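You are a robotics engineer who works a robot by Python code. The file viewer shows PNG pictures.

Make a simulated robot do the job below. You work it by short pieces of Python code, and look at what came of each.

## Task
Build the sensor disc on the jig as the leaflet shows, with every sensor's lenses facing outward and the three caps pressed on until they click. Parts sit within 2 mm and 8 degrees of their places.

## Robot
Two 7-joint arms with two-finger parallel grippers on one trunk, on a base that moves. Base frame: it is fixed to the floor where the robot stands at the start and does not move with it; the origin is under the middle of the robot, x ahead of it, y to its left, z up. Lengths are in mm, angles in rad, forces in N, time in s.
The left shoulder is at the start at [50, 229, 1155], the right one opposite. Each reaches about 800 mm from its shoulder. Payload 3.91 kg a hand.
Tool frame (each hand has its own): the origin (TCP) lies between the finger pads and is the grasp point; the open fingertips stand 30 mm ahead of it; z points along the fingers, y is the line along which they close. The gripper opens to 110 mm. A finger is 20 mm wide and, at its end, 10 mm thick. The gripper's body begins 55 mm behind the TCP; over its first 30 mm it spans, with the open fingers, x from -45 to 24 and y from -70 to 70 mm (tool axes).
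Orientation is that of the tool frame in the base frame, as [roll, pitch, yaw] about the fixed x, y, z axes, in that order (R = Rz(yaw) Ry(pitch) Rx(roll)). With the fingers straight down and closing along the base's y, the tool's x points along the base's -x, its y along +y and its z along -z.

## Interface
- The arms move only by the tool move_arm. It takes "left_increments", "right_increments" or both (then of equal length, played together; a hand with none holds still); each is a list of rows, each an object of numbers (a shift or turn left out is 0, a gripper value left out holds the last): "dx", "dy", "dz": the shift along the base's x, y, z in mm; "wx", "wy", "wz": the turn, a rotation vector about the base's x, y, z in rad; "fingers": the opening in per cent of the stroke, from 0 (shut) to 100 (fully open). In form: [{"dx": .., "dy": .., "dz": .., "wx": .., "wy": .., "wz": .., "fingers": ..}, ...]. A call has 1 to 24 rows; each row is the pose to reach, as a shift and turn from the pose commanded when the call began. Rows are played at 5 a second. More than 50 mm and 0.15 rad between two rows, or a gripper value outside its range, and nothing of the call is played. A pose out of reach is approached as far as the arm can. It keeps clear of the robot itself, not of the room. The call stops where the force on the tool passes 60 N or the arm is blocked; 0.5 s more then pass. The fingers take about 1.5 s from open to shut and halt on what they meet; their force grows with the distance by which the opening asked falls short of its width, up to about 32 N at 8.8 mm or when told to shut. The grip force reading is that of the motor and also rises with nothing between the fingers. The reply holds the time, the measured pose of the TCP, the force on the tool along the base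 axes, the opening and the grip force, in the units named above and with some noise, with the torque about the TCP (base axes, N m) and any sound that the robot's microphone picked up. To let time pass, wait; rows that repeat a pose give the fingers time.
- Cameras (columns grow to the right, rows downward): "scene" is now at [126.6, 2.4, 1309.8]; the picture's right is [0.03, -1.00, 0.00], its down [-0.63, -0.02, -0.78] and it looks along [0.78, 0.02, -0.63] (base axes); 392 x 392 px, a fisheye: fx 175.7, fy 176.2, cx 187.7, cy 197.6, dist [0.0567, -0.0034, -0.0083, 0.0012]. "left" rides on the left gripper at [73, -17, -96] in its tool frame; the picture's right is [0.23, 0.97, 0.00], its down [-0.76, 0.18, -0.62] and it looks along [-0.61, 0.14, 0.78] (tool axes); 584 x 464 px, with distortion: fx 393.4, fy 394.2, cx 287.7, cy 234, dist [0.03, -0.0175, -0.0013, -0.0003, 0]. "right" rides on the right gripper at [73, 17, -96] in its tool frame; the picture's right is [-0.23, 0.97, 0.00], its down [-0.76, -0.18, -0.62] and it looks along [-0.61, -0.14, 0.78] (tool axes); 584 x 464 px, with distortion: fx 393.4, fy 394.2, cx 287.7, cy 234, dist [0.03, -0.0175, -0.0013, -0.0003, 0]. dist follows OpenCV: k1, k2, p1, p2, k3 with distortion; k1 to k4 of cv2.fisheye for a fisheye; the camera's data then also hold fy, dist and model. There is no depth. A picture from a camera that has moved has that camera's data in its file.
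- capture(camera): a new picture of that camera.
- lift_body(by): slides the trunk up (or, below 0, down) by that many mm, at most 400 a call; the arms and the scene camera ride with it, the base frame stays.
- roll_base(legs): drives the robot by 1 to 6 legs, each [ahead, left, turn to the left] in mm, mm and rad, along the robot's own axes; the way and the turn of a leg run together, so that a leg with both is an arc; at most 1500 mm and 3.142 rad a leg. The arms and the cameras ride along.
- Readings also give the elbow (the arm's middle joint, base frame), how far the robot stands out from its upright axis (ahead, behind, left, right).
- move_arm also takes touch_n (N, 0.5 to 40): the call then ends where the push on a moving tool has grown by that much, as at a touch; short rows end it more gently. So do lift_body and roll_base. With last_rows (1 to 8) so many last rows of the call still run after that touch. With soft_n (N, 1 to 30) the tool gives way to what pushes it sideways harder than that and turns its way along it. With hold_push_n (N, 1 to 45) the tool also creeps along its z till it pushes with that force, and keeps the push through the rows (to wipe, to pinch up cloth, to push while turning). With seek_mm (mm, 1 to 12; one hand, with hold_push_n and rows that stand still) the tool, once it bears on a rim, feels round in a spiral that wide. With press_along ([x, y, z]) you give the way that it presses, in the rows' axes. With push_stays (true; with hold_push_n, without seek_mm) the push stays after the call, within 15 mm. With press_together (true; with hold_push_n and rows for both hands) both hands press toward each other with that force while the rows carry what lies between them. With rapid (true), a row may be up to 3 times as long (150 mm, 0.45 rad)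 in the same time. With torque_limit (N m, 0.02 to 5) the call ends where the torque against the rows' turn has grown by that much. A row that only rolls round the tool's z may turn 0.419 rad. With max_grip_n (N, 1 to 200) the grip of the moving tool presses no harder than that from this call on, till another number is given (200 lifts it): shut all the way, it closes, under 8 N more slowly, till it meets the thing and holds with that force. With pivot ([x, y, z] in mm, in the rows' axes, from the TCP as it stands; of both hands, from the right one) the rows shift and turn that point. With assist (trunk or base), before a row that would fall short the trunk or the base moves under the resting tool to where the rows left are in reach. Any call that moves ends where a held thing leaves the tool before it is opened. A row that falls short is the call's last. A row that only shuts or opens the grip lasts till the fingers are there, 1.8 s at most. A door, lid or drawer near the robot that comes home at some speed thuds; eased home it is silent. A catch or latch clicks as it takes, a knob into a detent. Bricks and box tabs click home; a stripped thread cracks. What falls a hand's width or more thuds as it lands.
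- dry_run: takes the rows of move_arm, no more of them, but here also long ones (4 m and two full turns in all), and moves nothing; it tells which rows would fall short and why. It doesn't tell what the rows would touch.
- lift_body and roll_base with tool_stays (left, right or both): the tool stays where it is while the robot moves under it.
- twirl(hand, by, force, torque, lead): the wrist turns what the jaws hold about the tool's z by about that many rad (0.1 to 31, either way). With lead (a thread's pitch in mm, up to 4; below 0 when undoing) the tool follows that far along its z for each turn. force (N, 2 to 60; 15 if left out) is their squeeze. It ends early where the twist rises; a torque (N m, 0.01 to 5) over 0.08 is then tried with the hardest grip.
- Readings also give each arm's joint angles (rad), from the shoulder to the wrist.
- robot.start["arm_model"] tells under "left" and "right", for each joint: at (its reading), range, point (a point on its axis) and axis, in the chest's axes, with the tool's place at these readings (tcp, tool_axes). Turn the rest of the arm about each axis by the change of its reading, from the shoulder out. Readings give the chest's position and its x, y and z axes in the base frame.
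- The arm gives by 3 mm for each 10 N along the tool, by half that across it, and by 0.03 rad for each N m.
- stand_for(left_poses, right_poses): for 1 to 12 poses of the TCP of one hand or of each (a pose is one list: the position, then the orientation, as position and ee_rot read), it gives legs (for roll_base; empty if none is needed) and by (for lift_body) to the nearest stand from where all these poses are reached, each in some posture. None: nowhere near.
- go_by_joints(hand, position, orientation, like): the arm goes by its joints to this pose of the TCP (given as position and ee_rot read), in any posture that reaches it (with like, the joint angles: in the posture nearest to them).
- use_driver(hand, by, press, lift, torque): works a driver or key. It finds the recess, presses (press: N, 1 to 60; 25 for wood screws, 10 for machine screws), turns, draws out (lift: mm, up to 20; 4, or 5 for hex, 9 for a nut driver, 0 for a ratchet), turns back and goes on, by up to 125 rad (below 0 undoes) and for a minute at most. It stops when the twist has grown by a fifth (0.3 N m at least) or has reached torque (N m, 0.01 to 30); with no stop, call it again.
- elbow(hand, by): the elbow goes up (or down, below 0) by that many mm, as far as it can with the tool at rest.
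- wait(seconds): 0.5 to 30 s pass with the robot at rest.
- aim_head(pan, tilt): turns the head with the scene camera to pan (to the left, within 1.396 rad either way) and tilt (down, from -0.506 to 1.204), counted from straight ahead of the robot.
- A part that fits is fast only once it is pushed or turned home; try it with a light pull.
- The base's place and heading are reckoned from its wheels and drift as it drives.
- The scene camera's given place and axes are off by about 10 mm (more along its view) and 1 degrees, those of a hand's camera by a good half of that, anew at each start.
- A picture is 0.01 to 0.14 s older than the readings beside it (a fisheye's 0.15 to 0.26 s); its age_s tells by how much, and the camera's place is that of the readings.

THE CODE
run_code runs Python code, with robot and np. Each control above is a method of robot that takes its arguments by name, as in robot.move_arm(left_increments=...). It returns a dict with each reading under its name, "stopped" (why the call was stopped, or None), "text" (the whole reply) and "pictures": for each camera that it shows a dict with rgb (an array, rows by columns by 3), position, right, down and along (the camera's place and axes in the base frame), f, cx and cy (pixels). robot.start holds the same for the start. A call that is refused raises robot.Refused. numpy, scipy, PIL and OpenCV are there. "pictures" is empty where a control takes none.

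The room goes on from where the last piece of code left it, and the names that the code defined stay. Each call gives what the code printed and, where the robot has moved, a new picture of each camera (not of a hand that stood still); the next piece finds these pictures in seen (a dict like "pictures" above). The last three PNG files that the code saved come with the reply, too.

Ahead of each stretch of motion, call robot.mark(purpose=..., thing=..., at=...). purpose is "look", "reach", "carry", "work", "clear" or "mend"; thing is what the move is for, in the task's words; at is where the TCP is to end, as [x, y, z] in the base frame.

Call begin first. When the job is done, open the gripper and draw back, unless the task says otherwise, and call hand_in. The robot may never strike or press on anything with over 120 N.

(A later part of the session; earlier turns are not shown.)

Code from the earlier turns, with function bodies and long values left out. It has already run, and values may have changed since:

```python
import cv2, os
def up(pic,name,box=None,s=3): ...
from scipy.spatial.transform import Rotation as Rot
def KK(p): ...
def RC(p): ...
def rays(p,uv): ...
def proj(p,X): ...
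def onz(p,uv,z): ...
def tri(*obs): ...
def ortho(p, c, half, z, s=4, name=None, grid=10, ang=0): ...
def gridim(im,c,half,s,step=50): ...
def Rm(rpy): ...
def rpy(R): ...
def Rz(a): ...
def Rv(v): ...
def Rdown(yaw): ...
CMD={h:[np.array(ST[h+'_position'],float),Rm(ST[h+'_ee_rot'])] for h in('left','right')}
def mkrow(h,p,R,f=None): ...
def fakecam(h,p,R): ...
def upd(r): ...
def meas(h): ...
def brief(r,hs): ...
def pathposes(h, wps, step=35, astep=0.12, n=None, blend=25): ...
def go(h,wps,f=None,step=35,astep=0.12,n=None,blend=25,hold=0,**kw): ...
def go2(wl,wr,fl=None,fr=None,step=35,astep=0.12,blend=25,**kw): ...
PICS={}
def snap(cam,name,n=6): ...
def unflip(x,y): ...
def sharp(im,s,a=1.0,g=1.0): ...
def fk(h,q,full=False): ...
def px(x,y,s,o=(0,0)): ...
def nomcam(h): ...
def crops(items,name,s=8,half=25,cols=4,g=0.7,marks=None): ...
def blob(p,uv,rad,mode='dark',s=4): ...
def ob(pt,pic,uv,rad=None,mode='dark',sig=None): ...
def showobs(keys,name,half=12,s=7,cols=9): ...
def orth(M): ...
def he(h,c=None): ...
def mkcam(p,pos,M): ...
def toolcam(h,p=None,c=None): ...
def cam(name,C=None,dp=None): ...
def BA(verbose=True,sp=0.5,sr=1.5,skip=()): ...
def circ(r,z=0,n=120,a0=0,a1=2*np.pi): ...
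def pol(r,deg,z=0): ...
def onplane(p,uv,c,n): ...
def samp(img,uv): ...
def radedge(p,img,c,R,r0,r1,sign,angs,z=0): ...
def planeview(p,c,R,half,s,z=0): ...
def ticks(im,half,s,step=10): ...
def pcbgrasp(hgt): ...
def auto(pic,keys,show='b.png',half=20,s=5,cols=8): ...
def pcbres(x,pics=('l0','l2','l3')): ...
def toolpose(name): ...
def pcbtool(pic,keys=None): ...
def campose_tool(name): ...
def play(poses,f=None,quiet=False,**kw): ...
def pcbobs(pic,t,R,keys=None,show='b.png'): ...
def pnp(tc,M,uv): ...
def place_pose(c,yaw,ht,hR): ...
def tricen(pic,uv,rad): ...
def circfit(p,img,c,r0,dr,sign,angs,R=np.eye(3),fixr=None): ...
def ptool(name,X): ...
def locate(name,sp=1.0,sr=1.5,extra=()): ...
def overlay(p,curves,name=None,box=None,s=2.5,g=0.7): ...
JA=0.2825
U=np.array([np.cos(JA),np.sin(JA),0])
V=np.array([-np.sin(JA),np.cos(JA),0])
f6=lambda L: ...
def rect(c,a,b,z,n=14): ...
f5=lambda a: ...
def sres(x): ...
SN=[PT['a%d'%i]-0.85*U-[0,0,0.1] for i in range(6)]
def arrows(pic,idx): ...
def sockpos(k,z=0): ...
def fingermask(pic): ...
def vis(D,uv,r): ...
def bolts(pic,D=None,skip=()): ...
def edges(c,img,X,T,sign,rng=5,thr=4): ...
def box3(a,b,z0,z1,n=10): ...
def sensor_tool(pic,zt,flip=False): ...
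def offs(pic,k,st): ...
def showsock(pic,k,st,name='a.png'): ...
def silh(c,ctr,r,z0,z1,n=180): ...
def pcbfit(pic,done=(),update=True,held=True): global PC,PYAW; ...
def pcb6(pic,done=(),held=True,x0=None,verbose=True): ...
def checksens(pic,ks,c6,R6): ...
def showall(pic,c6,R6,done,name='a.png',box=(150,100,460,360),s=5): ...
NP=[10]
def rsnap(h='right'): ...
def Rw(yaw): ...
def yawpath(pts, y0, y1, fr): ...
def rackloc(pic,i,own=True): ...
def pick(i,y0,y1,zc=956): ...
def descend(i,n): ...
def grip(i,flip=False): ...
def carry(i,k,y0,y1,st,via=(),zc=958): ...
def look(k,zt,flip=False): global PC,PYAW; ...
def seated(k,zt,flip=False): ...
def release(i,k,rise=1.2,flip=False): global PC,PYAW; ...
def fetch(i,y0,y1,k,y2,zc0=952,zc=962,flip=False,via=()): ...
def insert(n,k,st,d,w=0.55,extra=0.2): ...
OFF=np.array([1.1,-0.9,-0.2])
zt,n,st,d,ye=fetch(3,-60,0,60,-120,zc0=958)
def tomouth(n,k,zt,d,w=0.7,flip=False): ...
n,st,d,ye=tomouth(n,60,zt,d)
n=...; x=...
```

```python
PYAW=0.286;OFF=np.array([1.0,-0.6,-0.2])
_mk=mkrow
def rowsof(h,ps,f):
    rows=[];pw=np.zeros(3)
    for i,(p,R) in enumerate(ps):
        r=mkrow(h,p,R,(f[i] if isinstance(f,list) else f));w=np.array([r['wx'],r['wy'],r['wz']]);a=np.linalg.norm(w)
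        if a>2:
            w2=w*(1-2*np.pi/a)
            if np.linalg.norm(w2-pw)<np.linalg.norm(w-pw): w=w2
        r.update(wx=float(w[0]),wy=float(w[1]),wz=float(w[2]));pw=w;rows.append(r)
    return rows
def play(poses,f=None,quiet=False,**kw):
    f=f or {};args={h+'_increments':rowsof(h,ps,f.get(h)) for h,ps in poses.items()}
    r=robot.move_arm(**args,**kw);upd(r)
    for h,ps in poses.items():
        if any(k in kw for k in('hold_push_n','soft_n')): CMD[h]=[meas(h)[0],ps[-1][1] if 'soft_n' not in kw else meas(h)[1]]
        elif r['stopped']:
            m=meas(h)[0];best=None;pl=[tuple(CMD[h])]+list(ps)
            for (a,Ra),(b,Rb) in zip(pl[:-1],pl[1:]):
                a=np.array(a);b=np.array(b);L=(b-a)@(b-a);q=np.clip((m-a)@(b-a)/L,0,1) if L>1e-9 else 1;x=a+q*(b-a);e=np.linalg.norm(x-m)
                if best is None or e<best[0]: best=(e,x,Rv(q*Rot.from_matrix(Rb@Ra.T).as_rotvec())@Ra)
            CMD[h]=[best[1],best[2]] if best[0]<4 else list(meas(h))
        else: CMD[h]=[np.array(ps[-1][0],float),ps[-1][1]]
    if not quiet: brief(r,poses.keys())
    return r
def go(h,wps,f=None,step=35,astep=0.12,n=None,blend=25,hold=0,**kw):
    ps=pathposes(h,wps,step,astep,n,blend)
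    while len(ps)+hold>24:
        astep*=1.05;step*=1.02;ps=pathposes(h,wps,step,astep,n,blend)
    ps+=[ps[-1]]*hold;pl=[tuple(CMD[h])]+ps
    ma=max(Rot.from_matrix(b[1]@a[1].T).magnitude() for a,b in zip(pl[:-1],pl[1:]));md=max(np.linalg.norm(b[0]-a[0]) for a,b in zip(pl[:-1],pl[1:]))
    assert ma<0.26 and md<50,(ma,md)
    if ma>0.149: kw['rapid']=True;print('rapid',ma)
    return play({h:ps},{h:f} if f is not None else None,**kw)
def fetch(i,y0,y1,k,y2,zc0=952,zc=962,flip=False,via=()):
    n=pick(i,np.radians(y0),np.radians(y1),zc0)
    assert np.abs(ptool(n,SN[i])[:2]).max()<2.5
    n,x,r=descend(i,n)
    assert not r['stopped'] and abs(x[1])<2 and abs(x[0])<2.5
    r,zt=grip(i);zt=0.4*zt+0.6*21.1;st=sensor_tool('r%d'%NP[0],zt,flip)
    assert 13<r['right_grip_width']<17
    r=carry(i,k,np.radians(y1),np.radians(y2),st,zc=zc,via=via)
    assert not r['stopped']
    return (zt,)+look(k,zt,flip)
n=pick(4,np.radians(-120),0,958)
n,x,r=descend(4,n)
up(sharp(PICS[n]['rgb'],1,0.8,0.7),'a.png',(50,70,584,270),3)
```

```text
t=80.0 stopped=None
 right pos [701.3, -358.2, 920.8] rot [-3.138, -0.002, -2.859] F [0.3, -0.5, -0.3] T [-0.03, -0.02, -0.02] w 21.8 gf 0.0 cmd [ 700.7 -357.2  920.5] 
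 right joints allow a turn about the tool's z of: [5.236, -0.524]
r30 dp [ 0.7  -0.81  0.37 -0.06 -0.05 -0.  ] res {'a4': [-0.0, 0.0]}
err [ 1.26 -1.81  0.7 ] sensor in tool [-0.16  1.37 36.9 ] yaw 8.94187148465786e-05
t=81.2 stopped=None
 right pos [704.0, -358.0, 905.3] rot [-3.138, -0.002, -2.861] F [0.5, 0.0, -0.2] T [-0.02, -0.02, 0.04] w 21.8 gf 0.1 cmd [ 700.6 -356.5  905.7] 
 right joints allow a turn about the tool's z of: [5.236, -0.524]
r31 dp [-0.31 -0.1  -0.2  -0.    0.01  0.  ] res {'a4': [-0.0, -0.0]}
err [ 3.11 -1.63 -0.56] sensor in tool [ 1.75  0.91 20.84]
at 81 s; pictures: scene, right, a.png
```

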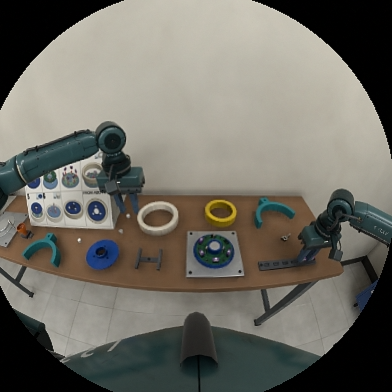

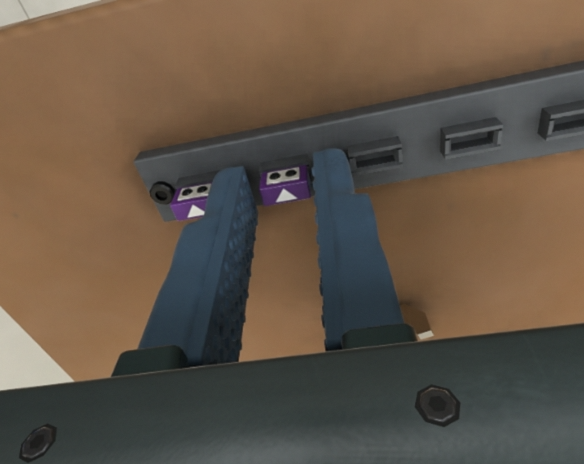

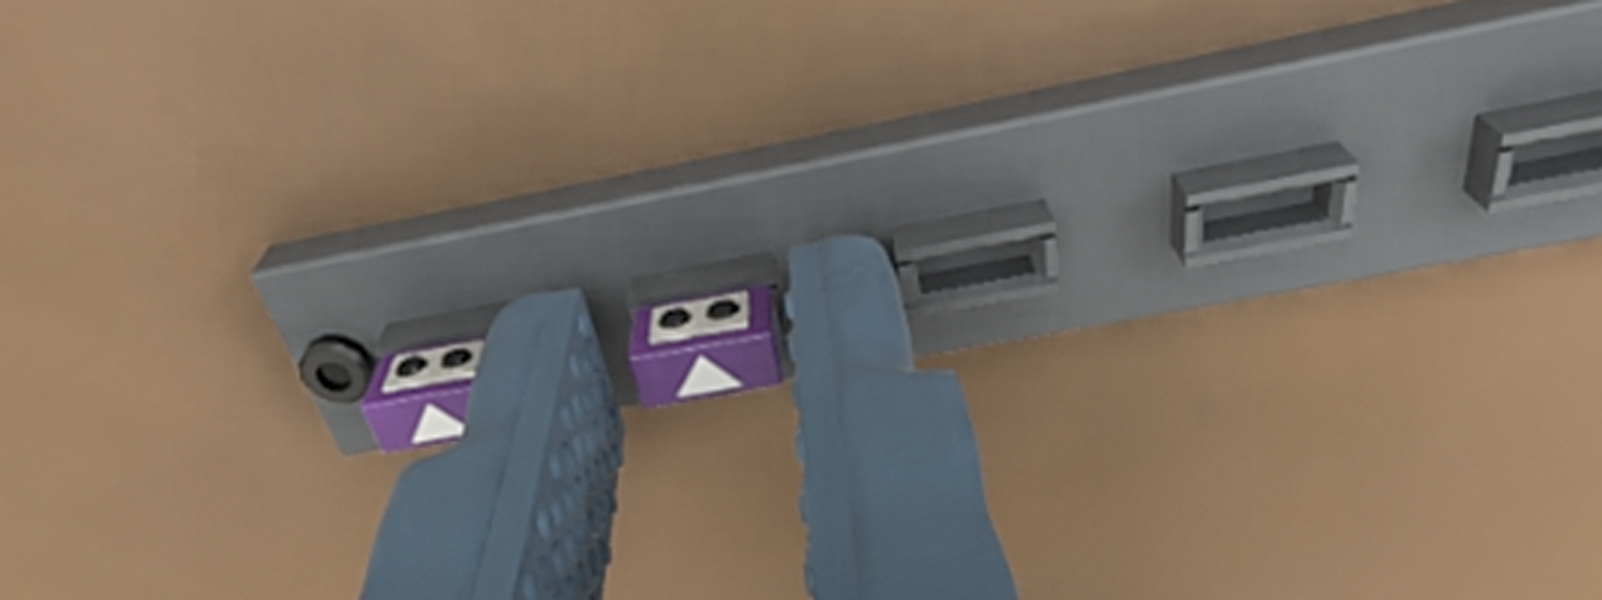

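```python
def warpmatch(src,dst,Xs,Xd,half=(7,11),rng=4,s=5):
    # match a level patch round Xs in picture src to that round Xd in dst; gives the pixel of Xd in dst
    a=ortho(cam(src),Xs,half,Xs[2],s,ang=JA).mean(2).astype(np.float32);b=ortho(cam(dst),Xd,(half[0]+rng,half[1]+rng),Xd[2],s,ang=JA).mean(2).astype(np.float32)
    m=cv2.matchTemplate(b,a,cv2.TM_CCOEFF_NORMED);i,j=np.unravel_index(m.argmax(),m.shape)
    sub=lambda l,c,r:0.5*(l-r)/(l-2*c+r)
    di=i+sub(*m[i-1:i+2,j])-rng*s;dj=j+sub(*m[i,j-1:j+2])-rng*s
    return proj(cam(dst),Xd-di/s*U-dj/s*V)[0],m.max()
c0,Rr=CMD['right'];r=play({'right':[(c0,Rr)]*2},{'right':0},max_grip_n=26);n=rsnap()
for pic in('r31',n):
    ex=[]
    for js,jd in((1,2),(0,1)):
        uv,q=warpmatch('r24',pic,SN[js]-[0,0,12]-(5*V if js==0 else 0),SN[jd]-[0,0,12]-(5*V if js==0 else 0),(7,11 if js else 5));print(q,uv);ex.append((SN[jd]-[0,0,12]-(5*V if js==0 else 0),uv,0.4))
    ob('bS2',pic,px(335,368,3,(50,70)),11,sig=.8);locate(pic,extra=ex);print(ptool(pic,SN[4]))
zt=ptool(n,SN[4])[2];st=sensor_tool(n,zt)
if 13<r['right_grip_width']<17 and 19.5<zt<22.5:
    r=carry(4,0,0,np.radians(-180),st,zc=958)
    n,st,d,ye=look(0,zt)
```

```text
t=82.2 stopped=None
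 right pos [703.8, -357.5, 905.3] rot [-3.138, -0.002, -2.861] F [-0.4, 0.2, -0.1] T [-0.01, 0.03, -0.02] w 15.0 gf 21.5 cmd [ 700.6 -356.5  905.7] 
 left_mean force: [-0.38, 0.14, 0.12] | right_mean force: [0.08, -0.08, -0.21] | right joints allow a turn about the tool's z of: [5.236, -0.524]
0.98055345 [471.9  140.48]
0.98454803 [559.55 123.96]
r31 dp [-0.93 -0.12  0.82 -0.25 -0.08  0.22] res {'a4': [0.0, -0.1], 'bS2': [-0.6, 0.9], 0: [0.0, -0.1], 1: [0.0, 0.0]}
[ 1.15  0.76 21.85]
0.98444843 [470.31 140.94]
0.98541516 [557.61 124.46]
r32 dp [-0.93 -0.2   0.95 -0.23 -0.01  0.6 ] res {'bS2': [-0.2, 0.7], 0: [-0.1, -0.1], 1: [0.1, -0.0]}
[ 1.07  0.31 21.98]
sensor in tool [ 0.98 -0.18 21.98] lens resid [[-0.19, 0.09], [0.01, 0.07]]
rapid 0.16946492949374473
t=87.2 stopped=None
 right pos [715.1, -65.7, 935.5] rot [-3.135, 0.003, 0.289] F [0.6, 0.1, -0.9] T [0.01, -0.01, -0.03] w 15.0 gf 21.4 cmd [711.7 -65.7 936.3] 
 right joints allow a turn about the tool's z of: [1.745, -4.189]
sensor in tool [ 0.93 -0.2  21.98] lens resid [[-0.26, 0.12], [0.01, 0.0]]
r33 dp [-0.25 -0.25  0.88  1.18 -1.03  0.46] res {'bFR': [-0.1, -0.3], 'bBL': [-0.1, 0.2], 'bBR': [0.2, 0.0]}
pcb6 [671.66 -78.04 889.14] yaw 0.2878 normal(U,V) deg [ 0.05 -0.36] rim 76 chips 2 sock 15 rms 0.72
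r33 dp [-0.25 -0.25  0.88  1.18 -1.03  0.46] res {'bFR': [-0.1, -0.3], 'bBL': [-0.1, 0.2], 'bBR': [0.2, 0.0]}
pcb [671.58 -78.1  888.81] yaw 0.2891 n rim 78 chips 2 sock 15 rms 0.86
d6 [-2.1  -0.48 -2.89] d4 [-2.21 -0.45 -3.19]
>> socket-tip [-2.16 -0.46 -3.04] tool [-2.2  -0.15  3.05] yaw err -0.0016 err [ 3.17 -0.21  0.04]
at 87 s; pictures: scene, right, a.png
```

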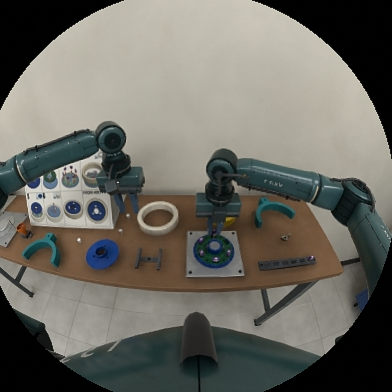

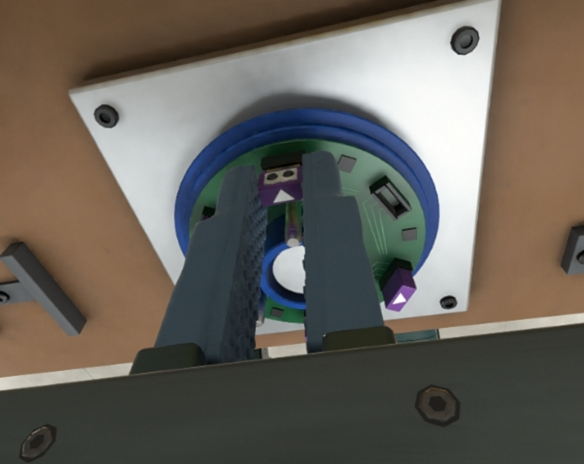

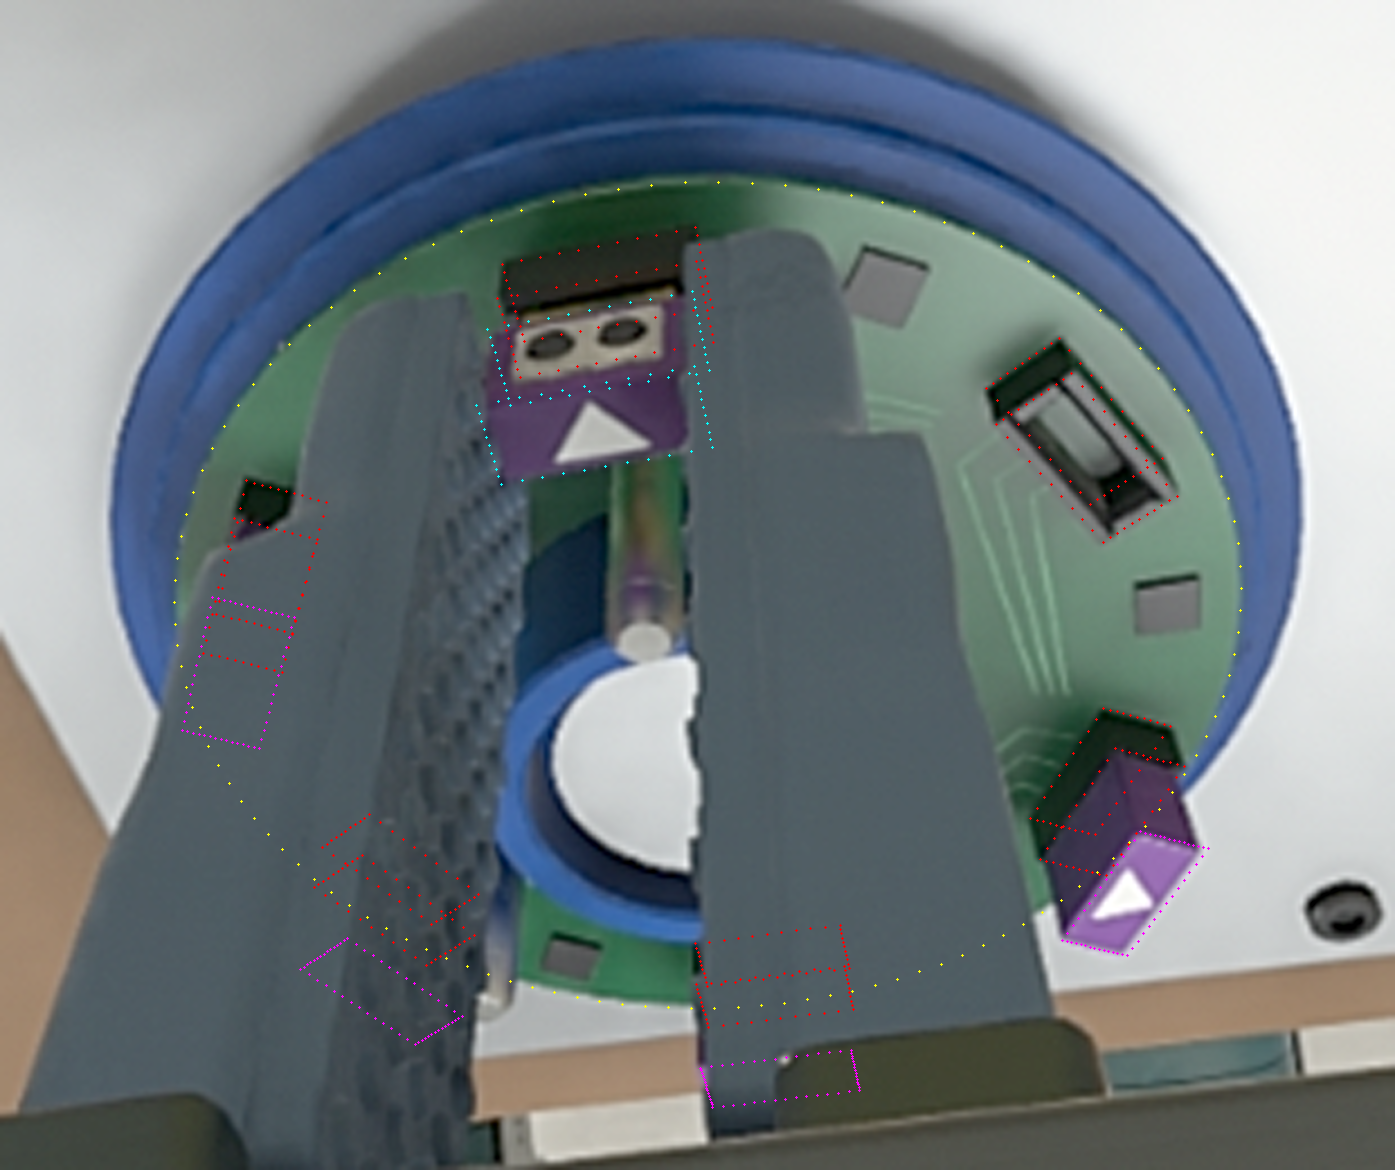

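```python
OFF=np.array([1.8,-0.6,-0.1])
n,st,d,ye=tomouth(n,0,zt,d,w=0.6)
if np.linalg.norm(d[:2])<1.3:
    r=insert(n,0,st,d*[.6,.6,1],w=1);n,x=seated(0,zt)
    if x[2]<1.6 and np.abs(x[:2]).max()<1.5: release(4,0,0)
```

```text
t=87.9 stopped=None
 right pos [713.0, -66.5, 933.4] rot [-3.135, 0.003, 0.291] F [0.0, 0.5, 0.5] T [0.02, 0.01, -0.03] w 15.0 gf 21.5 cmd [710.1 -66.  934.3] 
 right joints allow a turn about the tool's z of: [1.745, -4.189]
sensor in tool [ 0.93 -0.2  21.98] lens resid [[-0.29, 0.14], [0.05, -0.01]]
r34 dp [ 0.59 -0.85  0.94  1.02 -1.34  0.17] res {'bFR': [-0.0, -0.3], 'bBL': [-0.1, 0.1], 'bBR': [0.2, 0.1]}
pcb6 [671.64 -78.05 889.14] yaw 0.2882 normal(U,V) deg [ 0.04 -0.37] rim 78 chips 2 sock 15 rms 0.75
r34 dp [ 0.59 -0.85  0.94  1.02 -1.34  0.17] res {'bFR': [-0.0, -0.3], 'bBL': [-0.1, 0.1], 'bBR': [0.2, 0.1]}
pcb [671.56 -78.11 888.83] yaw 0.2897 n rim 78 chips 2 sock 15 rms 0.89
d6 [-0.88  0.93 -0.84] d4 [-0.99  0.97 -1.13]
>> socket-tip [-0.94  0.95 -0.99] tool [-0.62 -1.17  1.  ] yaw err -0.0030 err [ 3.52 -1.3   0.01]
at 88 s; pictures: scene, a.png
```

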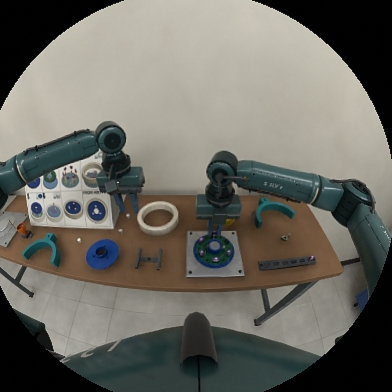

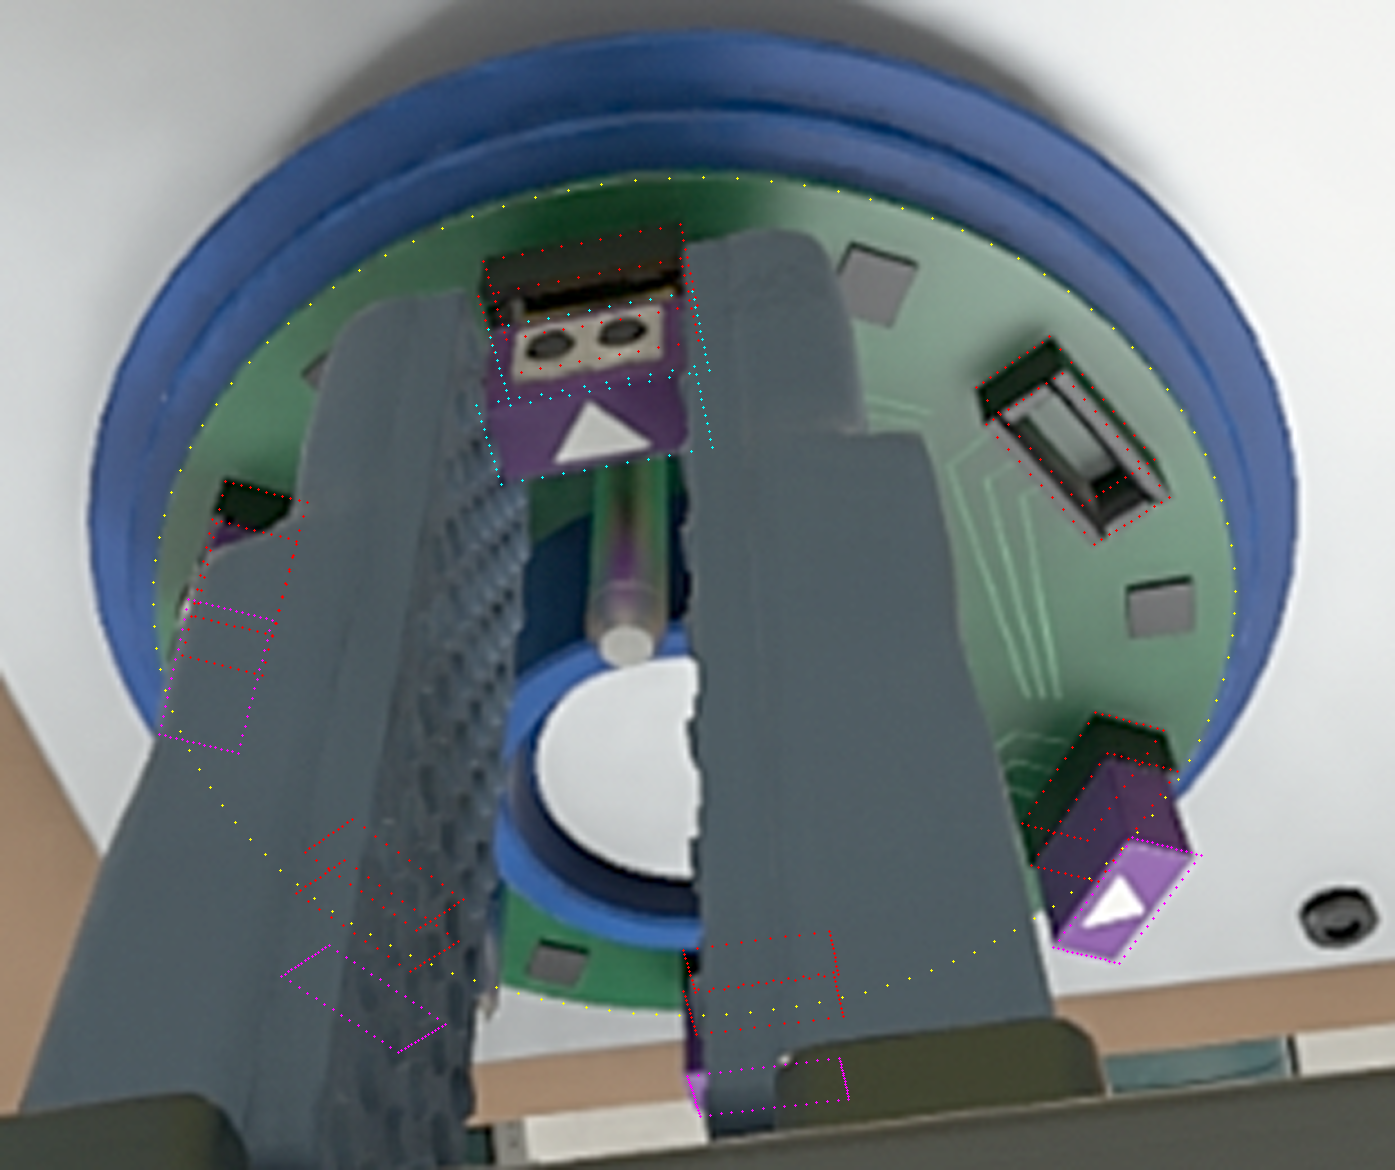

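```python
r=insert(n,0,st,d*[.8,.7,1],w=1);n,x=seated(0,zt)
if x[2]<1.6 and np.abs(x[:2]).max()<1.5: release(4,0,0)
```

```text
t=89.3 stopped=None
 right pos [712.2, -66.3, 928.0] rot [-3.135, 0.003, 0.291] F [0.1, -0.4, 0.6] T [-0.04, 0.02, -0.02] w 15.0 gf 21.6 cmd [709.3 -65.4 927.8] 
 right joints allow a turn about the tool's z of: [1.745, -4.189]
sensor in tool [ 0.94 -0.2  21.98] lens resid [[-0.29, 0.07], [0.03, -0.06]]
r35 dp [-0.44  0.54  0.2   1.55 -1.28  0.26] res {'bFR': [-0.1, -0.3], 'bBL': [-0.1, 0.2], 'bBR': [0.2, 0.0]}
pcb6 [671.17 -77.73 889.19] yaw 0.2923 normal(U,V) deg [ 0.05 -0.48] rim 68 chips 2 sock 15 rms 0.74
>> sensor off its seat [-0.34  0.29  0.15] err [ 2.44 -0.37  0.44]
t=90.1 stopped=None
 right pos [712.2, -66.6, 927.8] rot [-3.135, 0.003, 0.291] F [0.2, -0.9, 0.1] T [0.03, -0.02, 0.0] w 21.8 gf 0.0 cmd [709.3 -65.4 927.8] 
 left_mean force: [0.03, 0.17, -0.28] | right_mean force: [0.15, -0.1, 0.11] | right joints allow a turn about the tool's z of: [1.745, -4.189]
r36 dp [-0.46  0.54  0.15  1.46 -1.17  0.28] res {'bFR': [-0.1, -0.3], 'bBL': [-0.1, 0.2], 'bBR': [0.1, 0.0]}
pcb6 [671.11 -77.75 889.05] yaw 0.2878 normal(U,V) deg [ 0.18 -0.29] rim 61 chips 2 sock 13 rms 0.8
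sensor 0 arrow off (radial,tang) [-0.32  0.11]
at 90 s; pictures: scene, right, b.png
```

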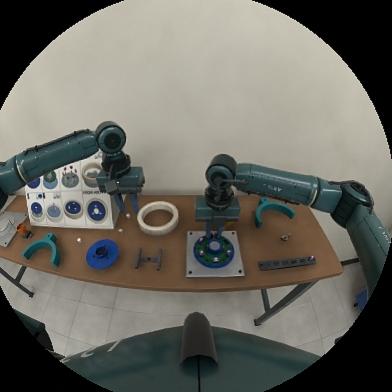

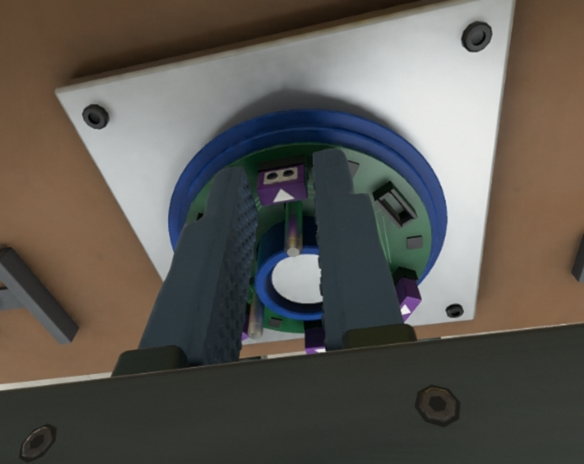

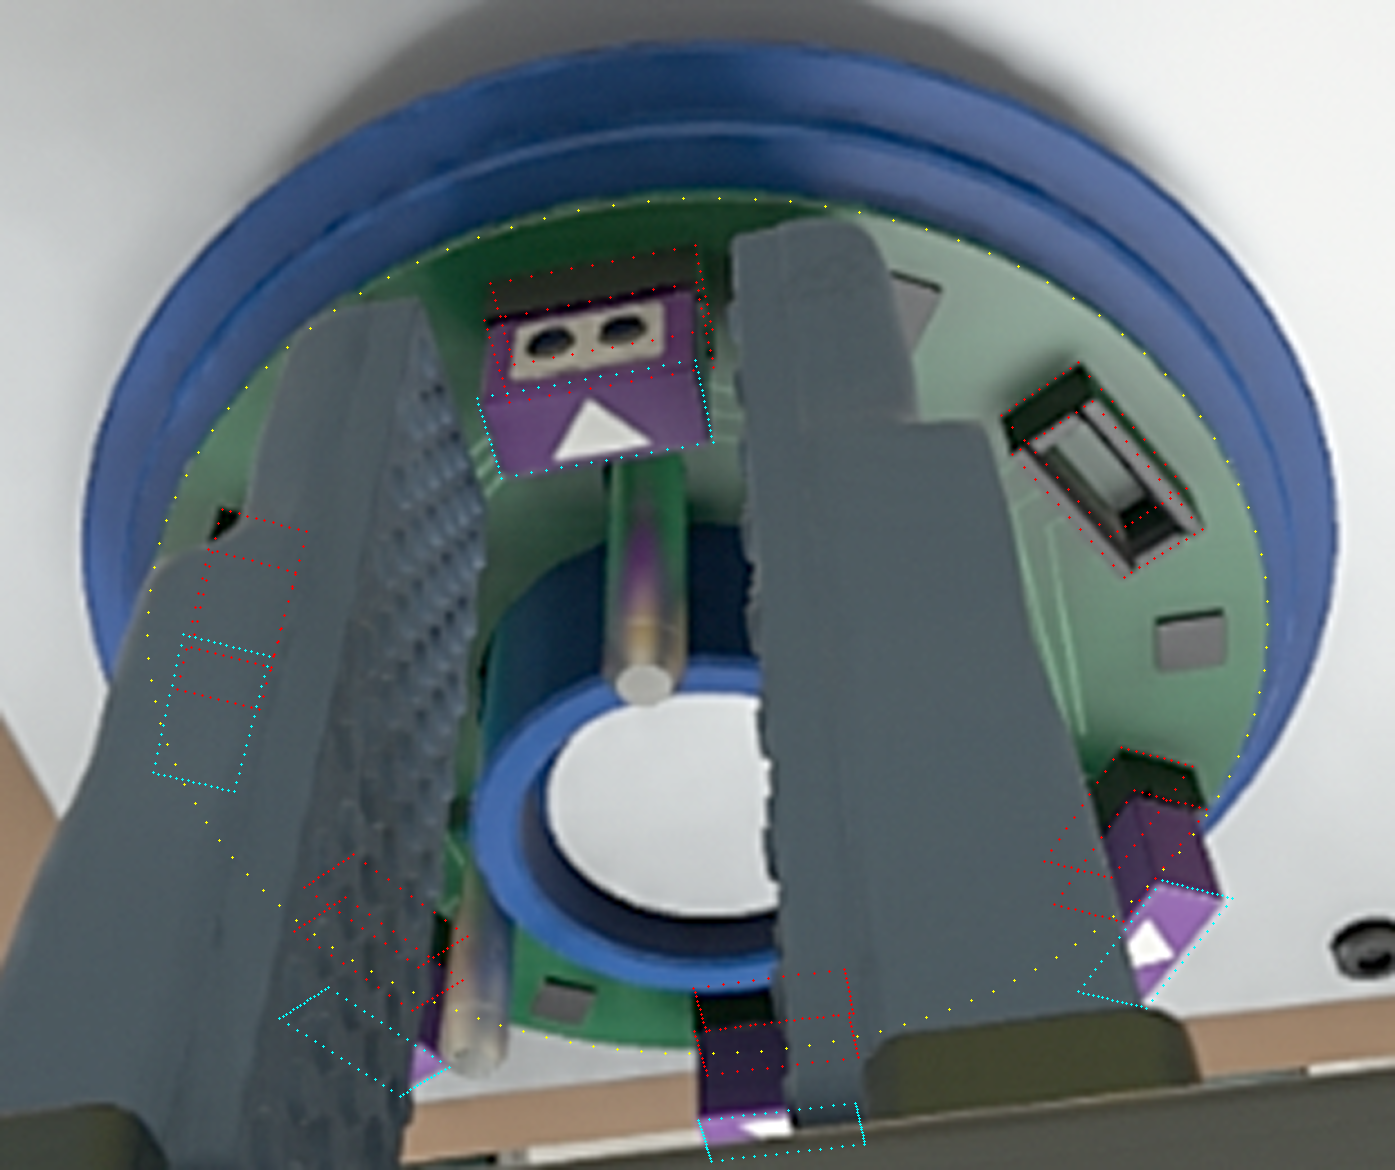

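```python
PYAW=0.289;OFF=np.array([2.0,-0.9,-0.1])
n=pick(5,np.radians(-180),np.radians(-180),952)
ex=[]
if np.abs(ptool(n,SN[5])[:2]).max()<2.5:
    n,x,r=descend(5,n)
overlay(n,[np.vstack([SN[j]+box3(3.9,8.5,-11,-16.9)@Rz(JA).T for j in range(6)])],'a.png',(0,100,500,270),3.2)
```

```text
t=94.4 stopped=None
 right pos [709.9, -386.7, 919.3] rot [-3.135, 0.001, 0.283] F [0.6, 0.4, 0.7] T [0.02, -0.01, -0.03] w 21.8 gf 0.0 cmd [ 708.4 -386.7  920.4] 
 right joints allow a turn about the tool's z of: [2.269, -3.665]
r37 dp [ 0.72  0.05 -0.4   0.   -0.05  0.  ] res {'a5': [0.0, -0.0]}
err [ 2.24  0.06 -1.46] sensor in tool [-0.47  1.08 34.63] yaw -3.1410914862957693
t=95.6 stopped=None
 right pos [710.5, -388.3, 903.8] rot [-3.135, 0.001, 0.283] F [-0.3, -0.5, 0.5] T [-0.02, 0.0, -0.05] w 21.8 gf 0.0 cmd [ 708.2 -387.3  905.6] 
 right joints allow a turn about the tool's z of: [2.269, -3.665]
r38 dp [-0.14  0.43  0.09  0.02  0.01  0.  ] res {'a5': [-0.0, 0.0]}
err [ 2.13 -0.59 -1.67] sensor in tool [ 0.11 -0.12 19.63]
at 96 s; pictures: scene, right, a.png
```

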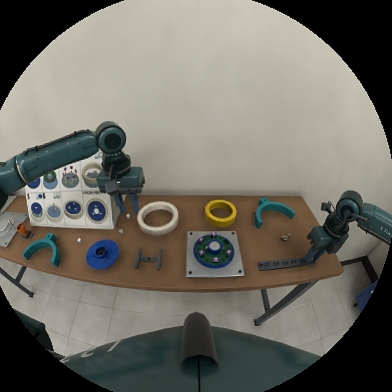

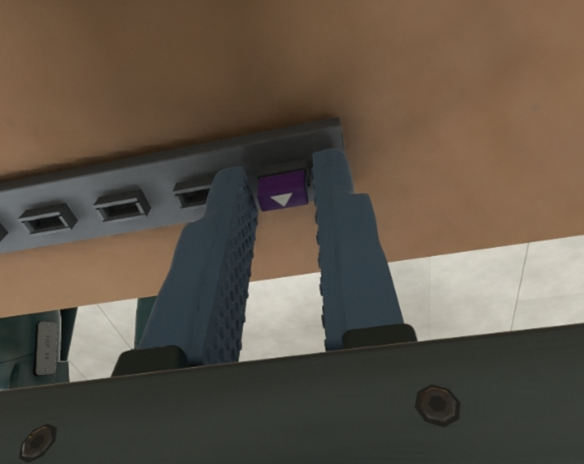

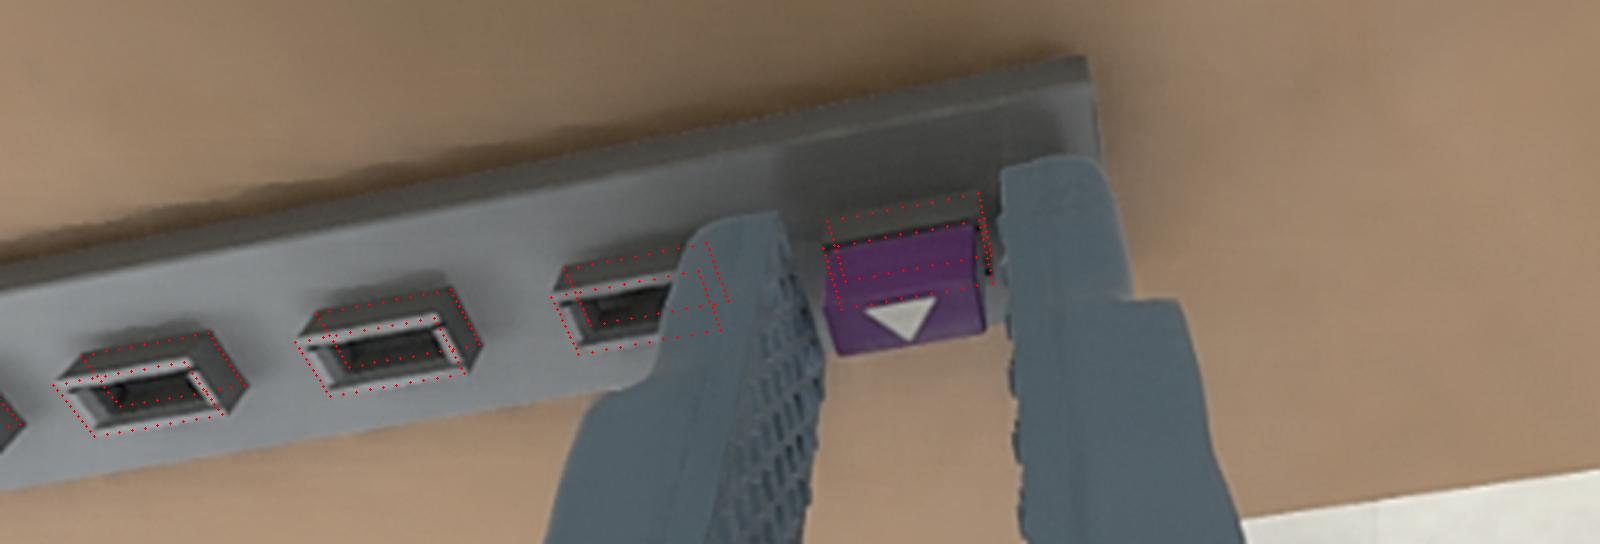

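```python
c0,Rr=CMD['right'];r=play({'right':[(c0,Rr)]*2},{'right':0},max_grip_n=26);n=rsnap();zt=20.0;st=sensor_tool(n,zt,True)
OFF=np.array([2.0,-0.8,-0.9])
if 13<r['right_grip_width']<17:
    r=carry(5,300,np.radians(-180),np.radians(-60),st,zc=952)
    n,st,d,ye=look(300,zt,True)
```

```text
t=96.6 stopped=None
 right pos [710.3, -388.2, 903.7] rot [-3.135, 0.001, 0.283] F [-0.2, -0.5, -0.5] T [0.03, 0.01, 0.0] w 14.8 gf 21.2 cmd [ 708.2 -387.3  905.6] 
 left_mean force: [-0.06, 0.05, -0.09] | right_mean force: [-0.07, 0.02, -0.06] | right joints allow a turn about the tool's z of: [2.269, -3.665]
sensor in tool [-0.07 -0.04 20.  ] lens resid 
t=101.3 stopped=None
 right pos [702.6, -108.0, 933.8] rot [-3.14, 0.005, 2.384] F [-0.4, -0.1, -1.0] T [-0.01, 0.01, 0.0] w 14.8 gf 21.6 cmd [ 700.7 -106.8  935. ] 
 right joints allow a turn about the tool's z of: [3.84, -2.094]
sensor in tool [-0.07 -0.11 20.  ] lens resid 
r40 dp [ 0.16  0.06 -0.09  0.02 -0.04  0.01] res {'bFR': [0.0, -0.0]}
pcb6 [671.2  -78.45 888.16] yaw 0.2865 normal(U,V) deg [-0.41 -0.22] rim 41 chips 2 sock 0 rms 0.33
r40 dp [ 0.16  0.06 -0.09  0.02 -0.04  0.01] res {'bFR': [0.0, -0.0]}
pcb [671.35 -78.37 888.08] yaw 0.2838 n rim 45 chips 2 sock 0 rms 0.48
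d6 [-0.12 -0.27 -3.15] d4 [-0.02 -0.25 -3.23]
>> socket-tip [-0.07 -0.26 -3.19] tool [-0.11 -0.23  3.19] yaw err -0.0031 err [ 2.06 -1.13 -1.34]
at 101 s; pictures: scene, right, a.png
```

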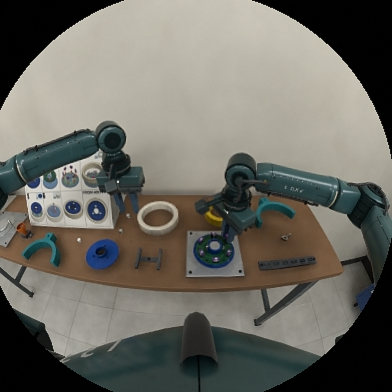

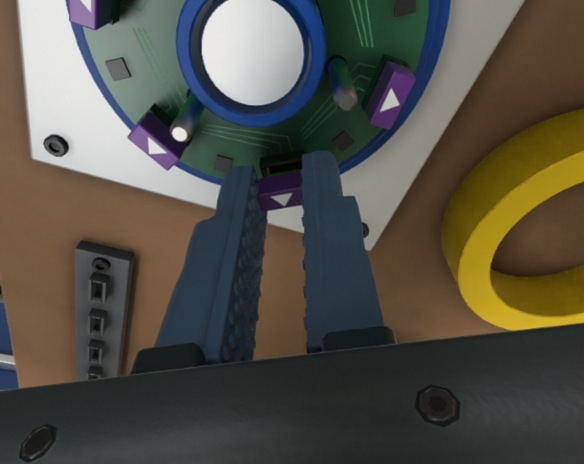

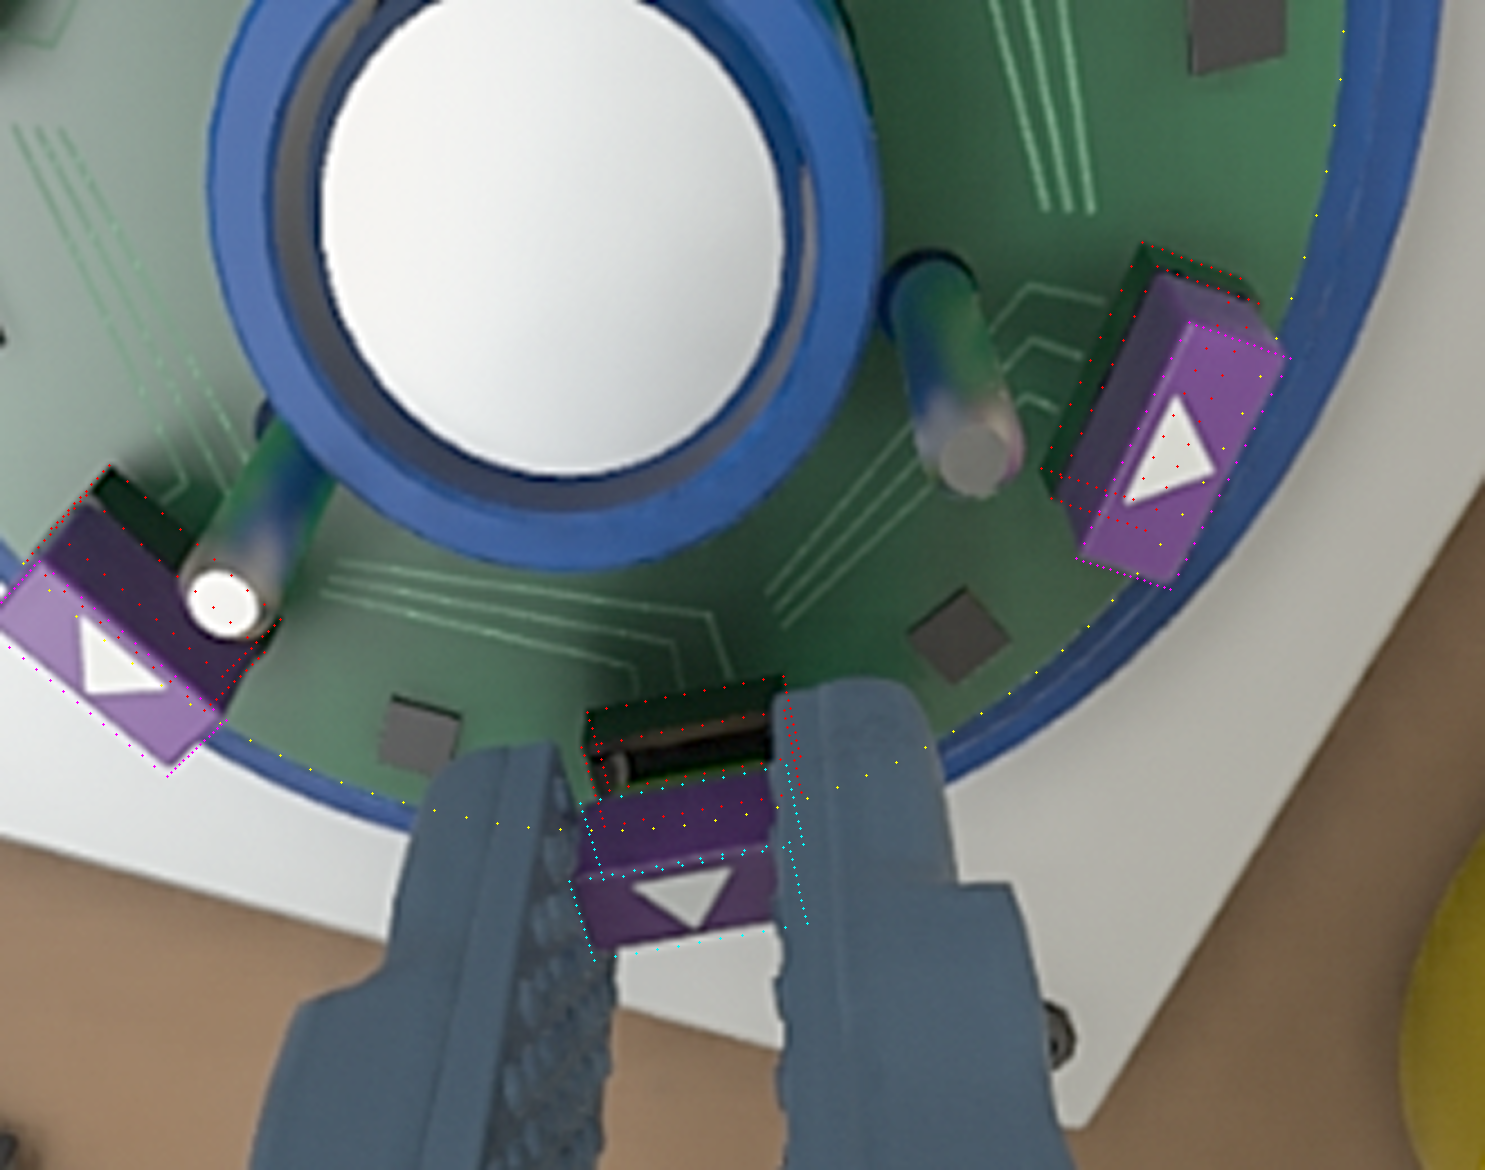

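```python
OFF[2]=-1.2
r=insert(n,300,st,d,w=0.8);n,x=seated(300,zt,True)
if x[2]<1.6 and np.abs(x[:2]).max()<1.5: release(5,300,0,True)
```

```text
t=102.9 stopped=None
 right pos [701.8, -107.8, 926.1] rot [-3.141, 0.005, 2.383] F [-0.5, 0.4, 0.5] T [-0.05, -0.01, 0.02] w 14.8 gf 21.7 cmd [ 700.6 -107.1  926. ] 
 right joints allow a turn about the tool's z of: [3.84, -2.094]
sensor in tool [-0.07 -0.1  20.  ] lens resid 
r41 dp [ 0.86 -0.03 -0.2   0.02 -0.13  0.1 ] res {'bFR': [0.0, 0.0]}
pcb6 [671.15 -77.51 889.8 ] yaw 0.2892 normal(U,V) deg [-0.01 -1.32] rim 39 chips 1 sock 0 rms 0.3
>> sensor off its seat [ 0.02 -0.27  0.07] err [ 2.01 -0.69 -0.12]
t=103.7 stopped=None
 right pos [701.8, -107.8, 926.0] rot [-3.141, 0.005, 2.383] F [1.1, -0.2, 0.3] T [0.01, 0.01, -0.02] w 22.0 gf 0.2 cmd [ 700.6 -107.1  926. ] 
 left_mean force: [-0.23, -0.21, 0.06] | right_mean force: [-0.16, 0.21, -0.08] | right joints allow a turn about the tool's z of: [3.84, -2.094]
r42 dp [ 0.81  0.03 -0.24  0.03 -0.13  0.09] res {'bFR': [0.0, 0.0]}
pcb6 [672.   -77.69 889.07] yaw 0.2939 normal(U,V) deg [-0.19 -0.48] rim 35 chips 1 sock 0 rms 0.23
sensor 240 arrow off (radial,tang) [-0.03 -0.14]
sensor 0 arrow off (radial,tang) [0.04 0.64]
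sensor 300 arrow off (radial,tang) [0.01 0.23]
at 104 s; pictures: scene, right, b.png
```

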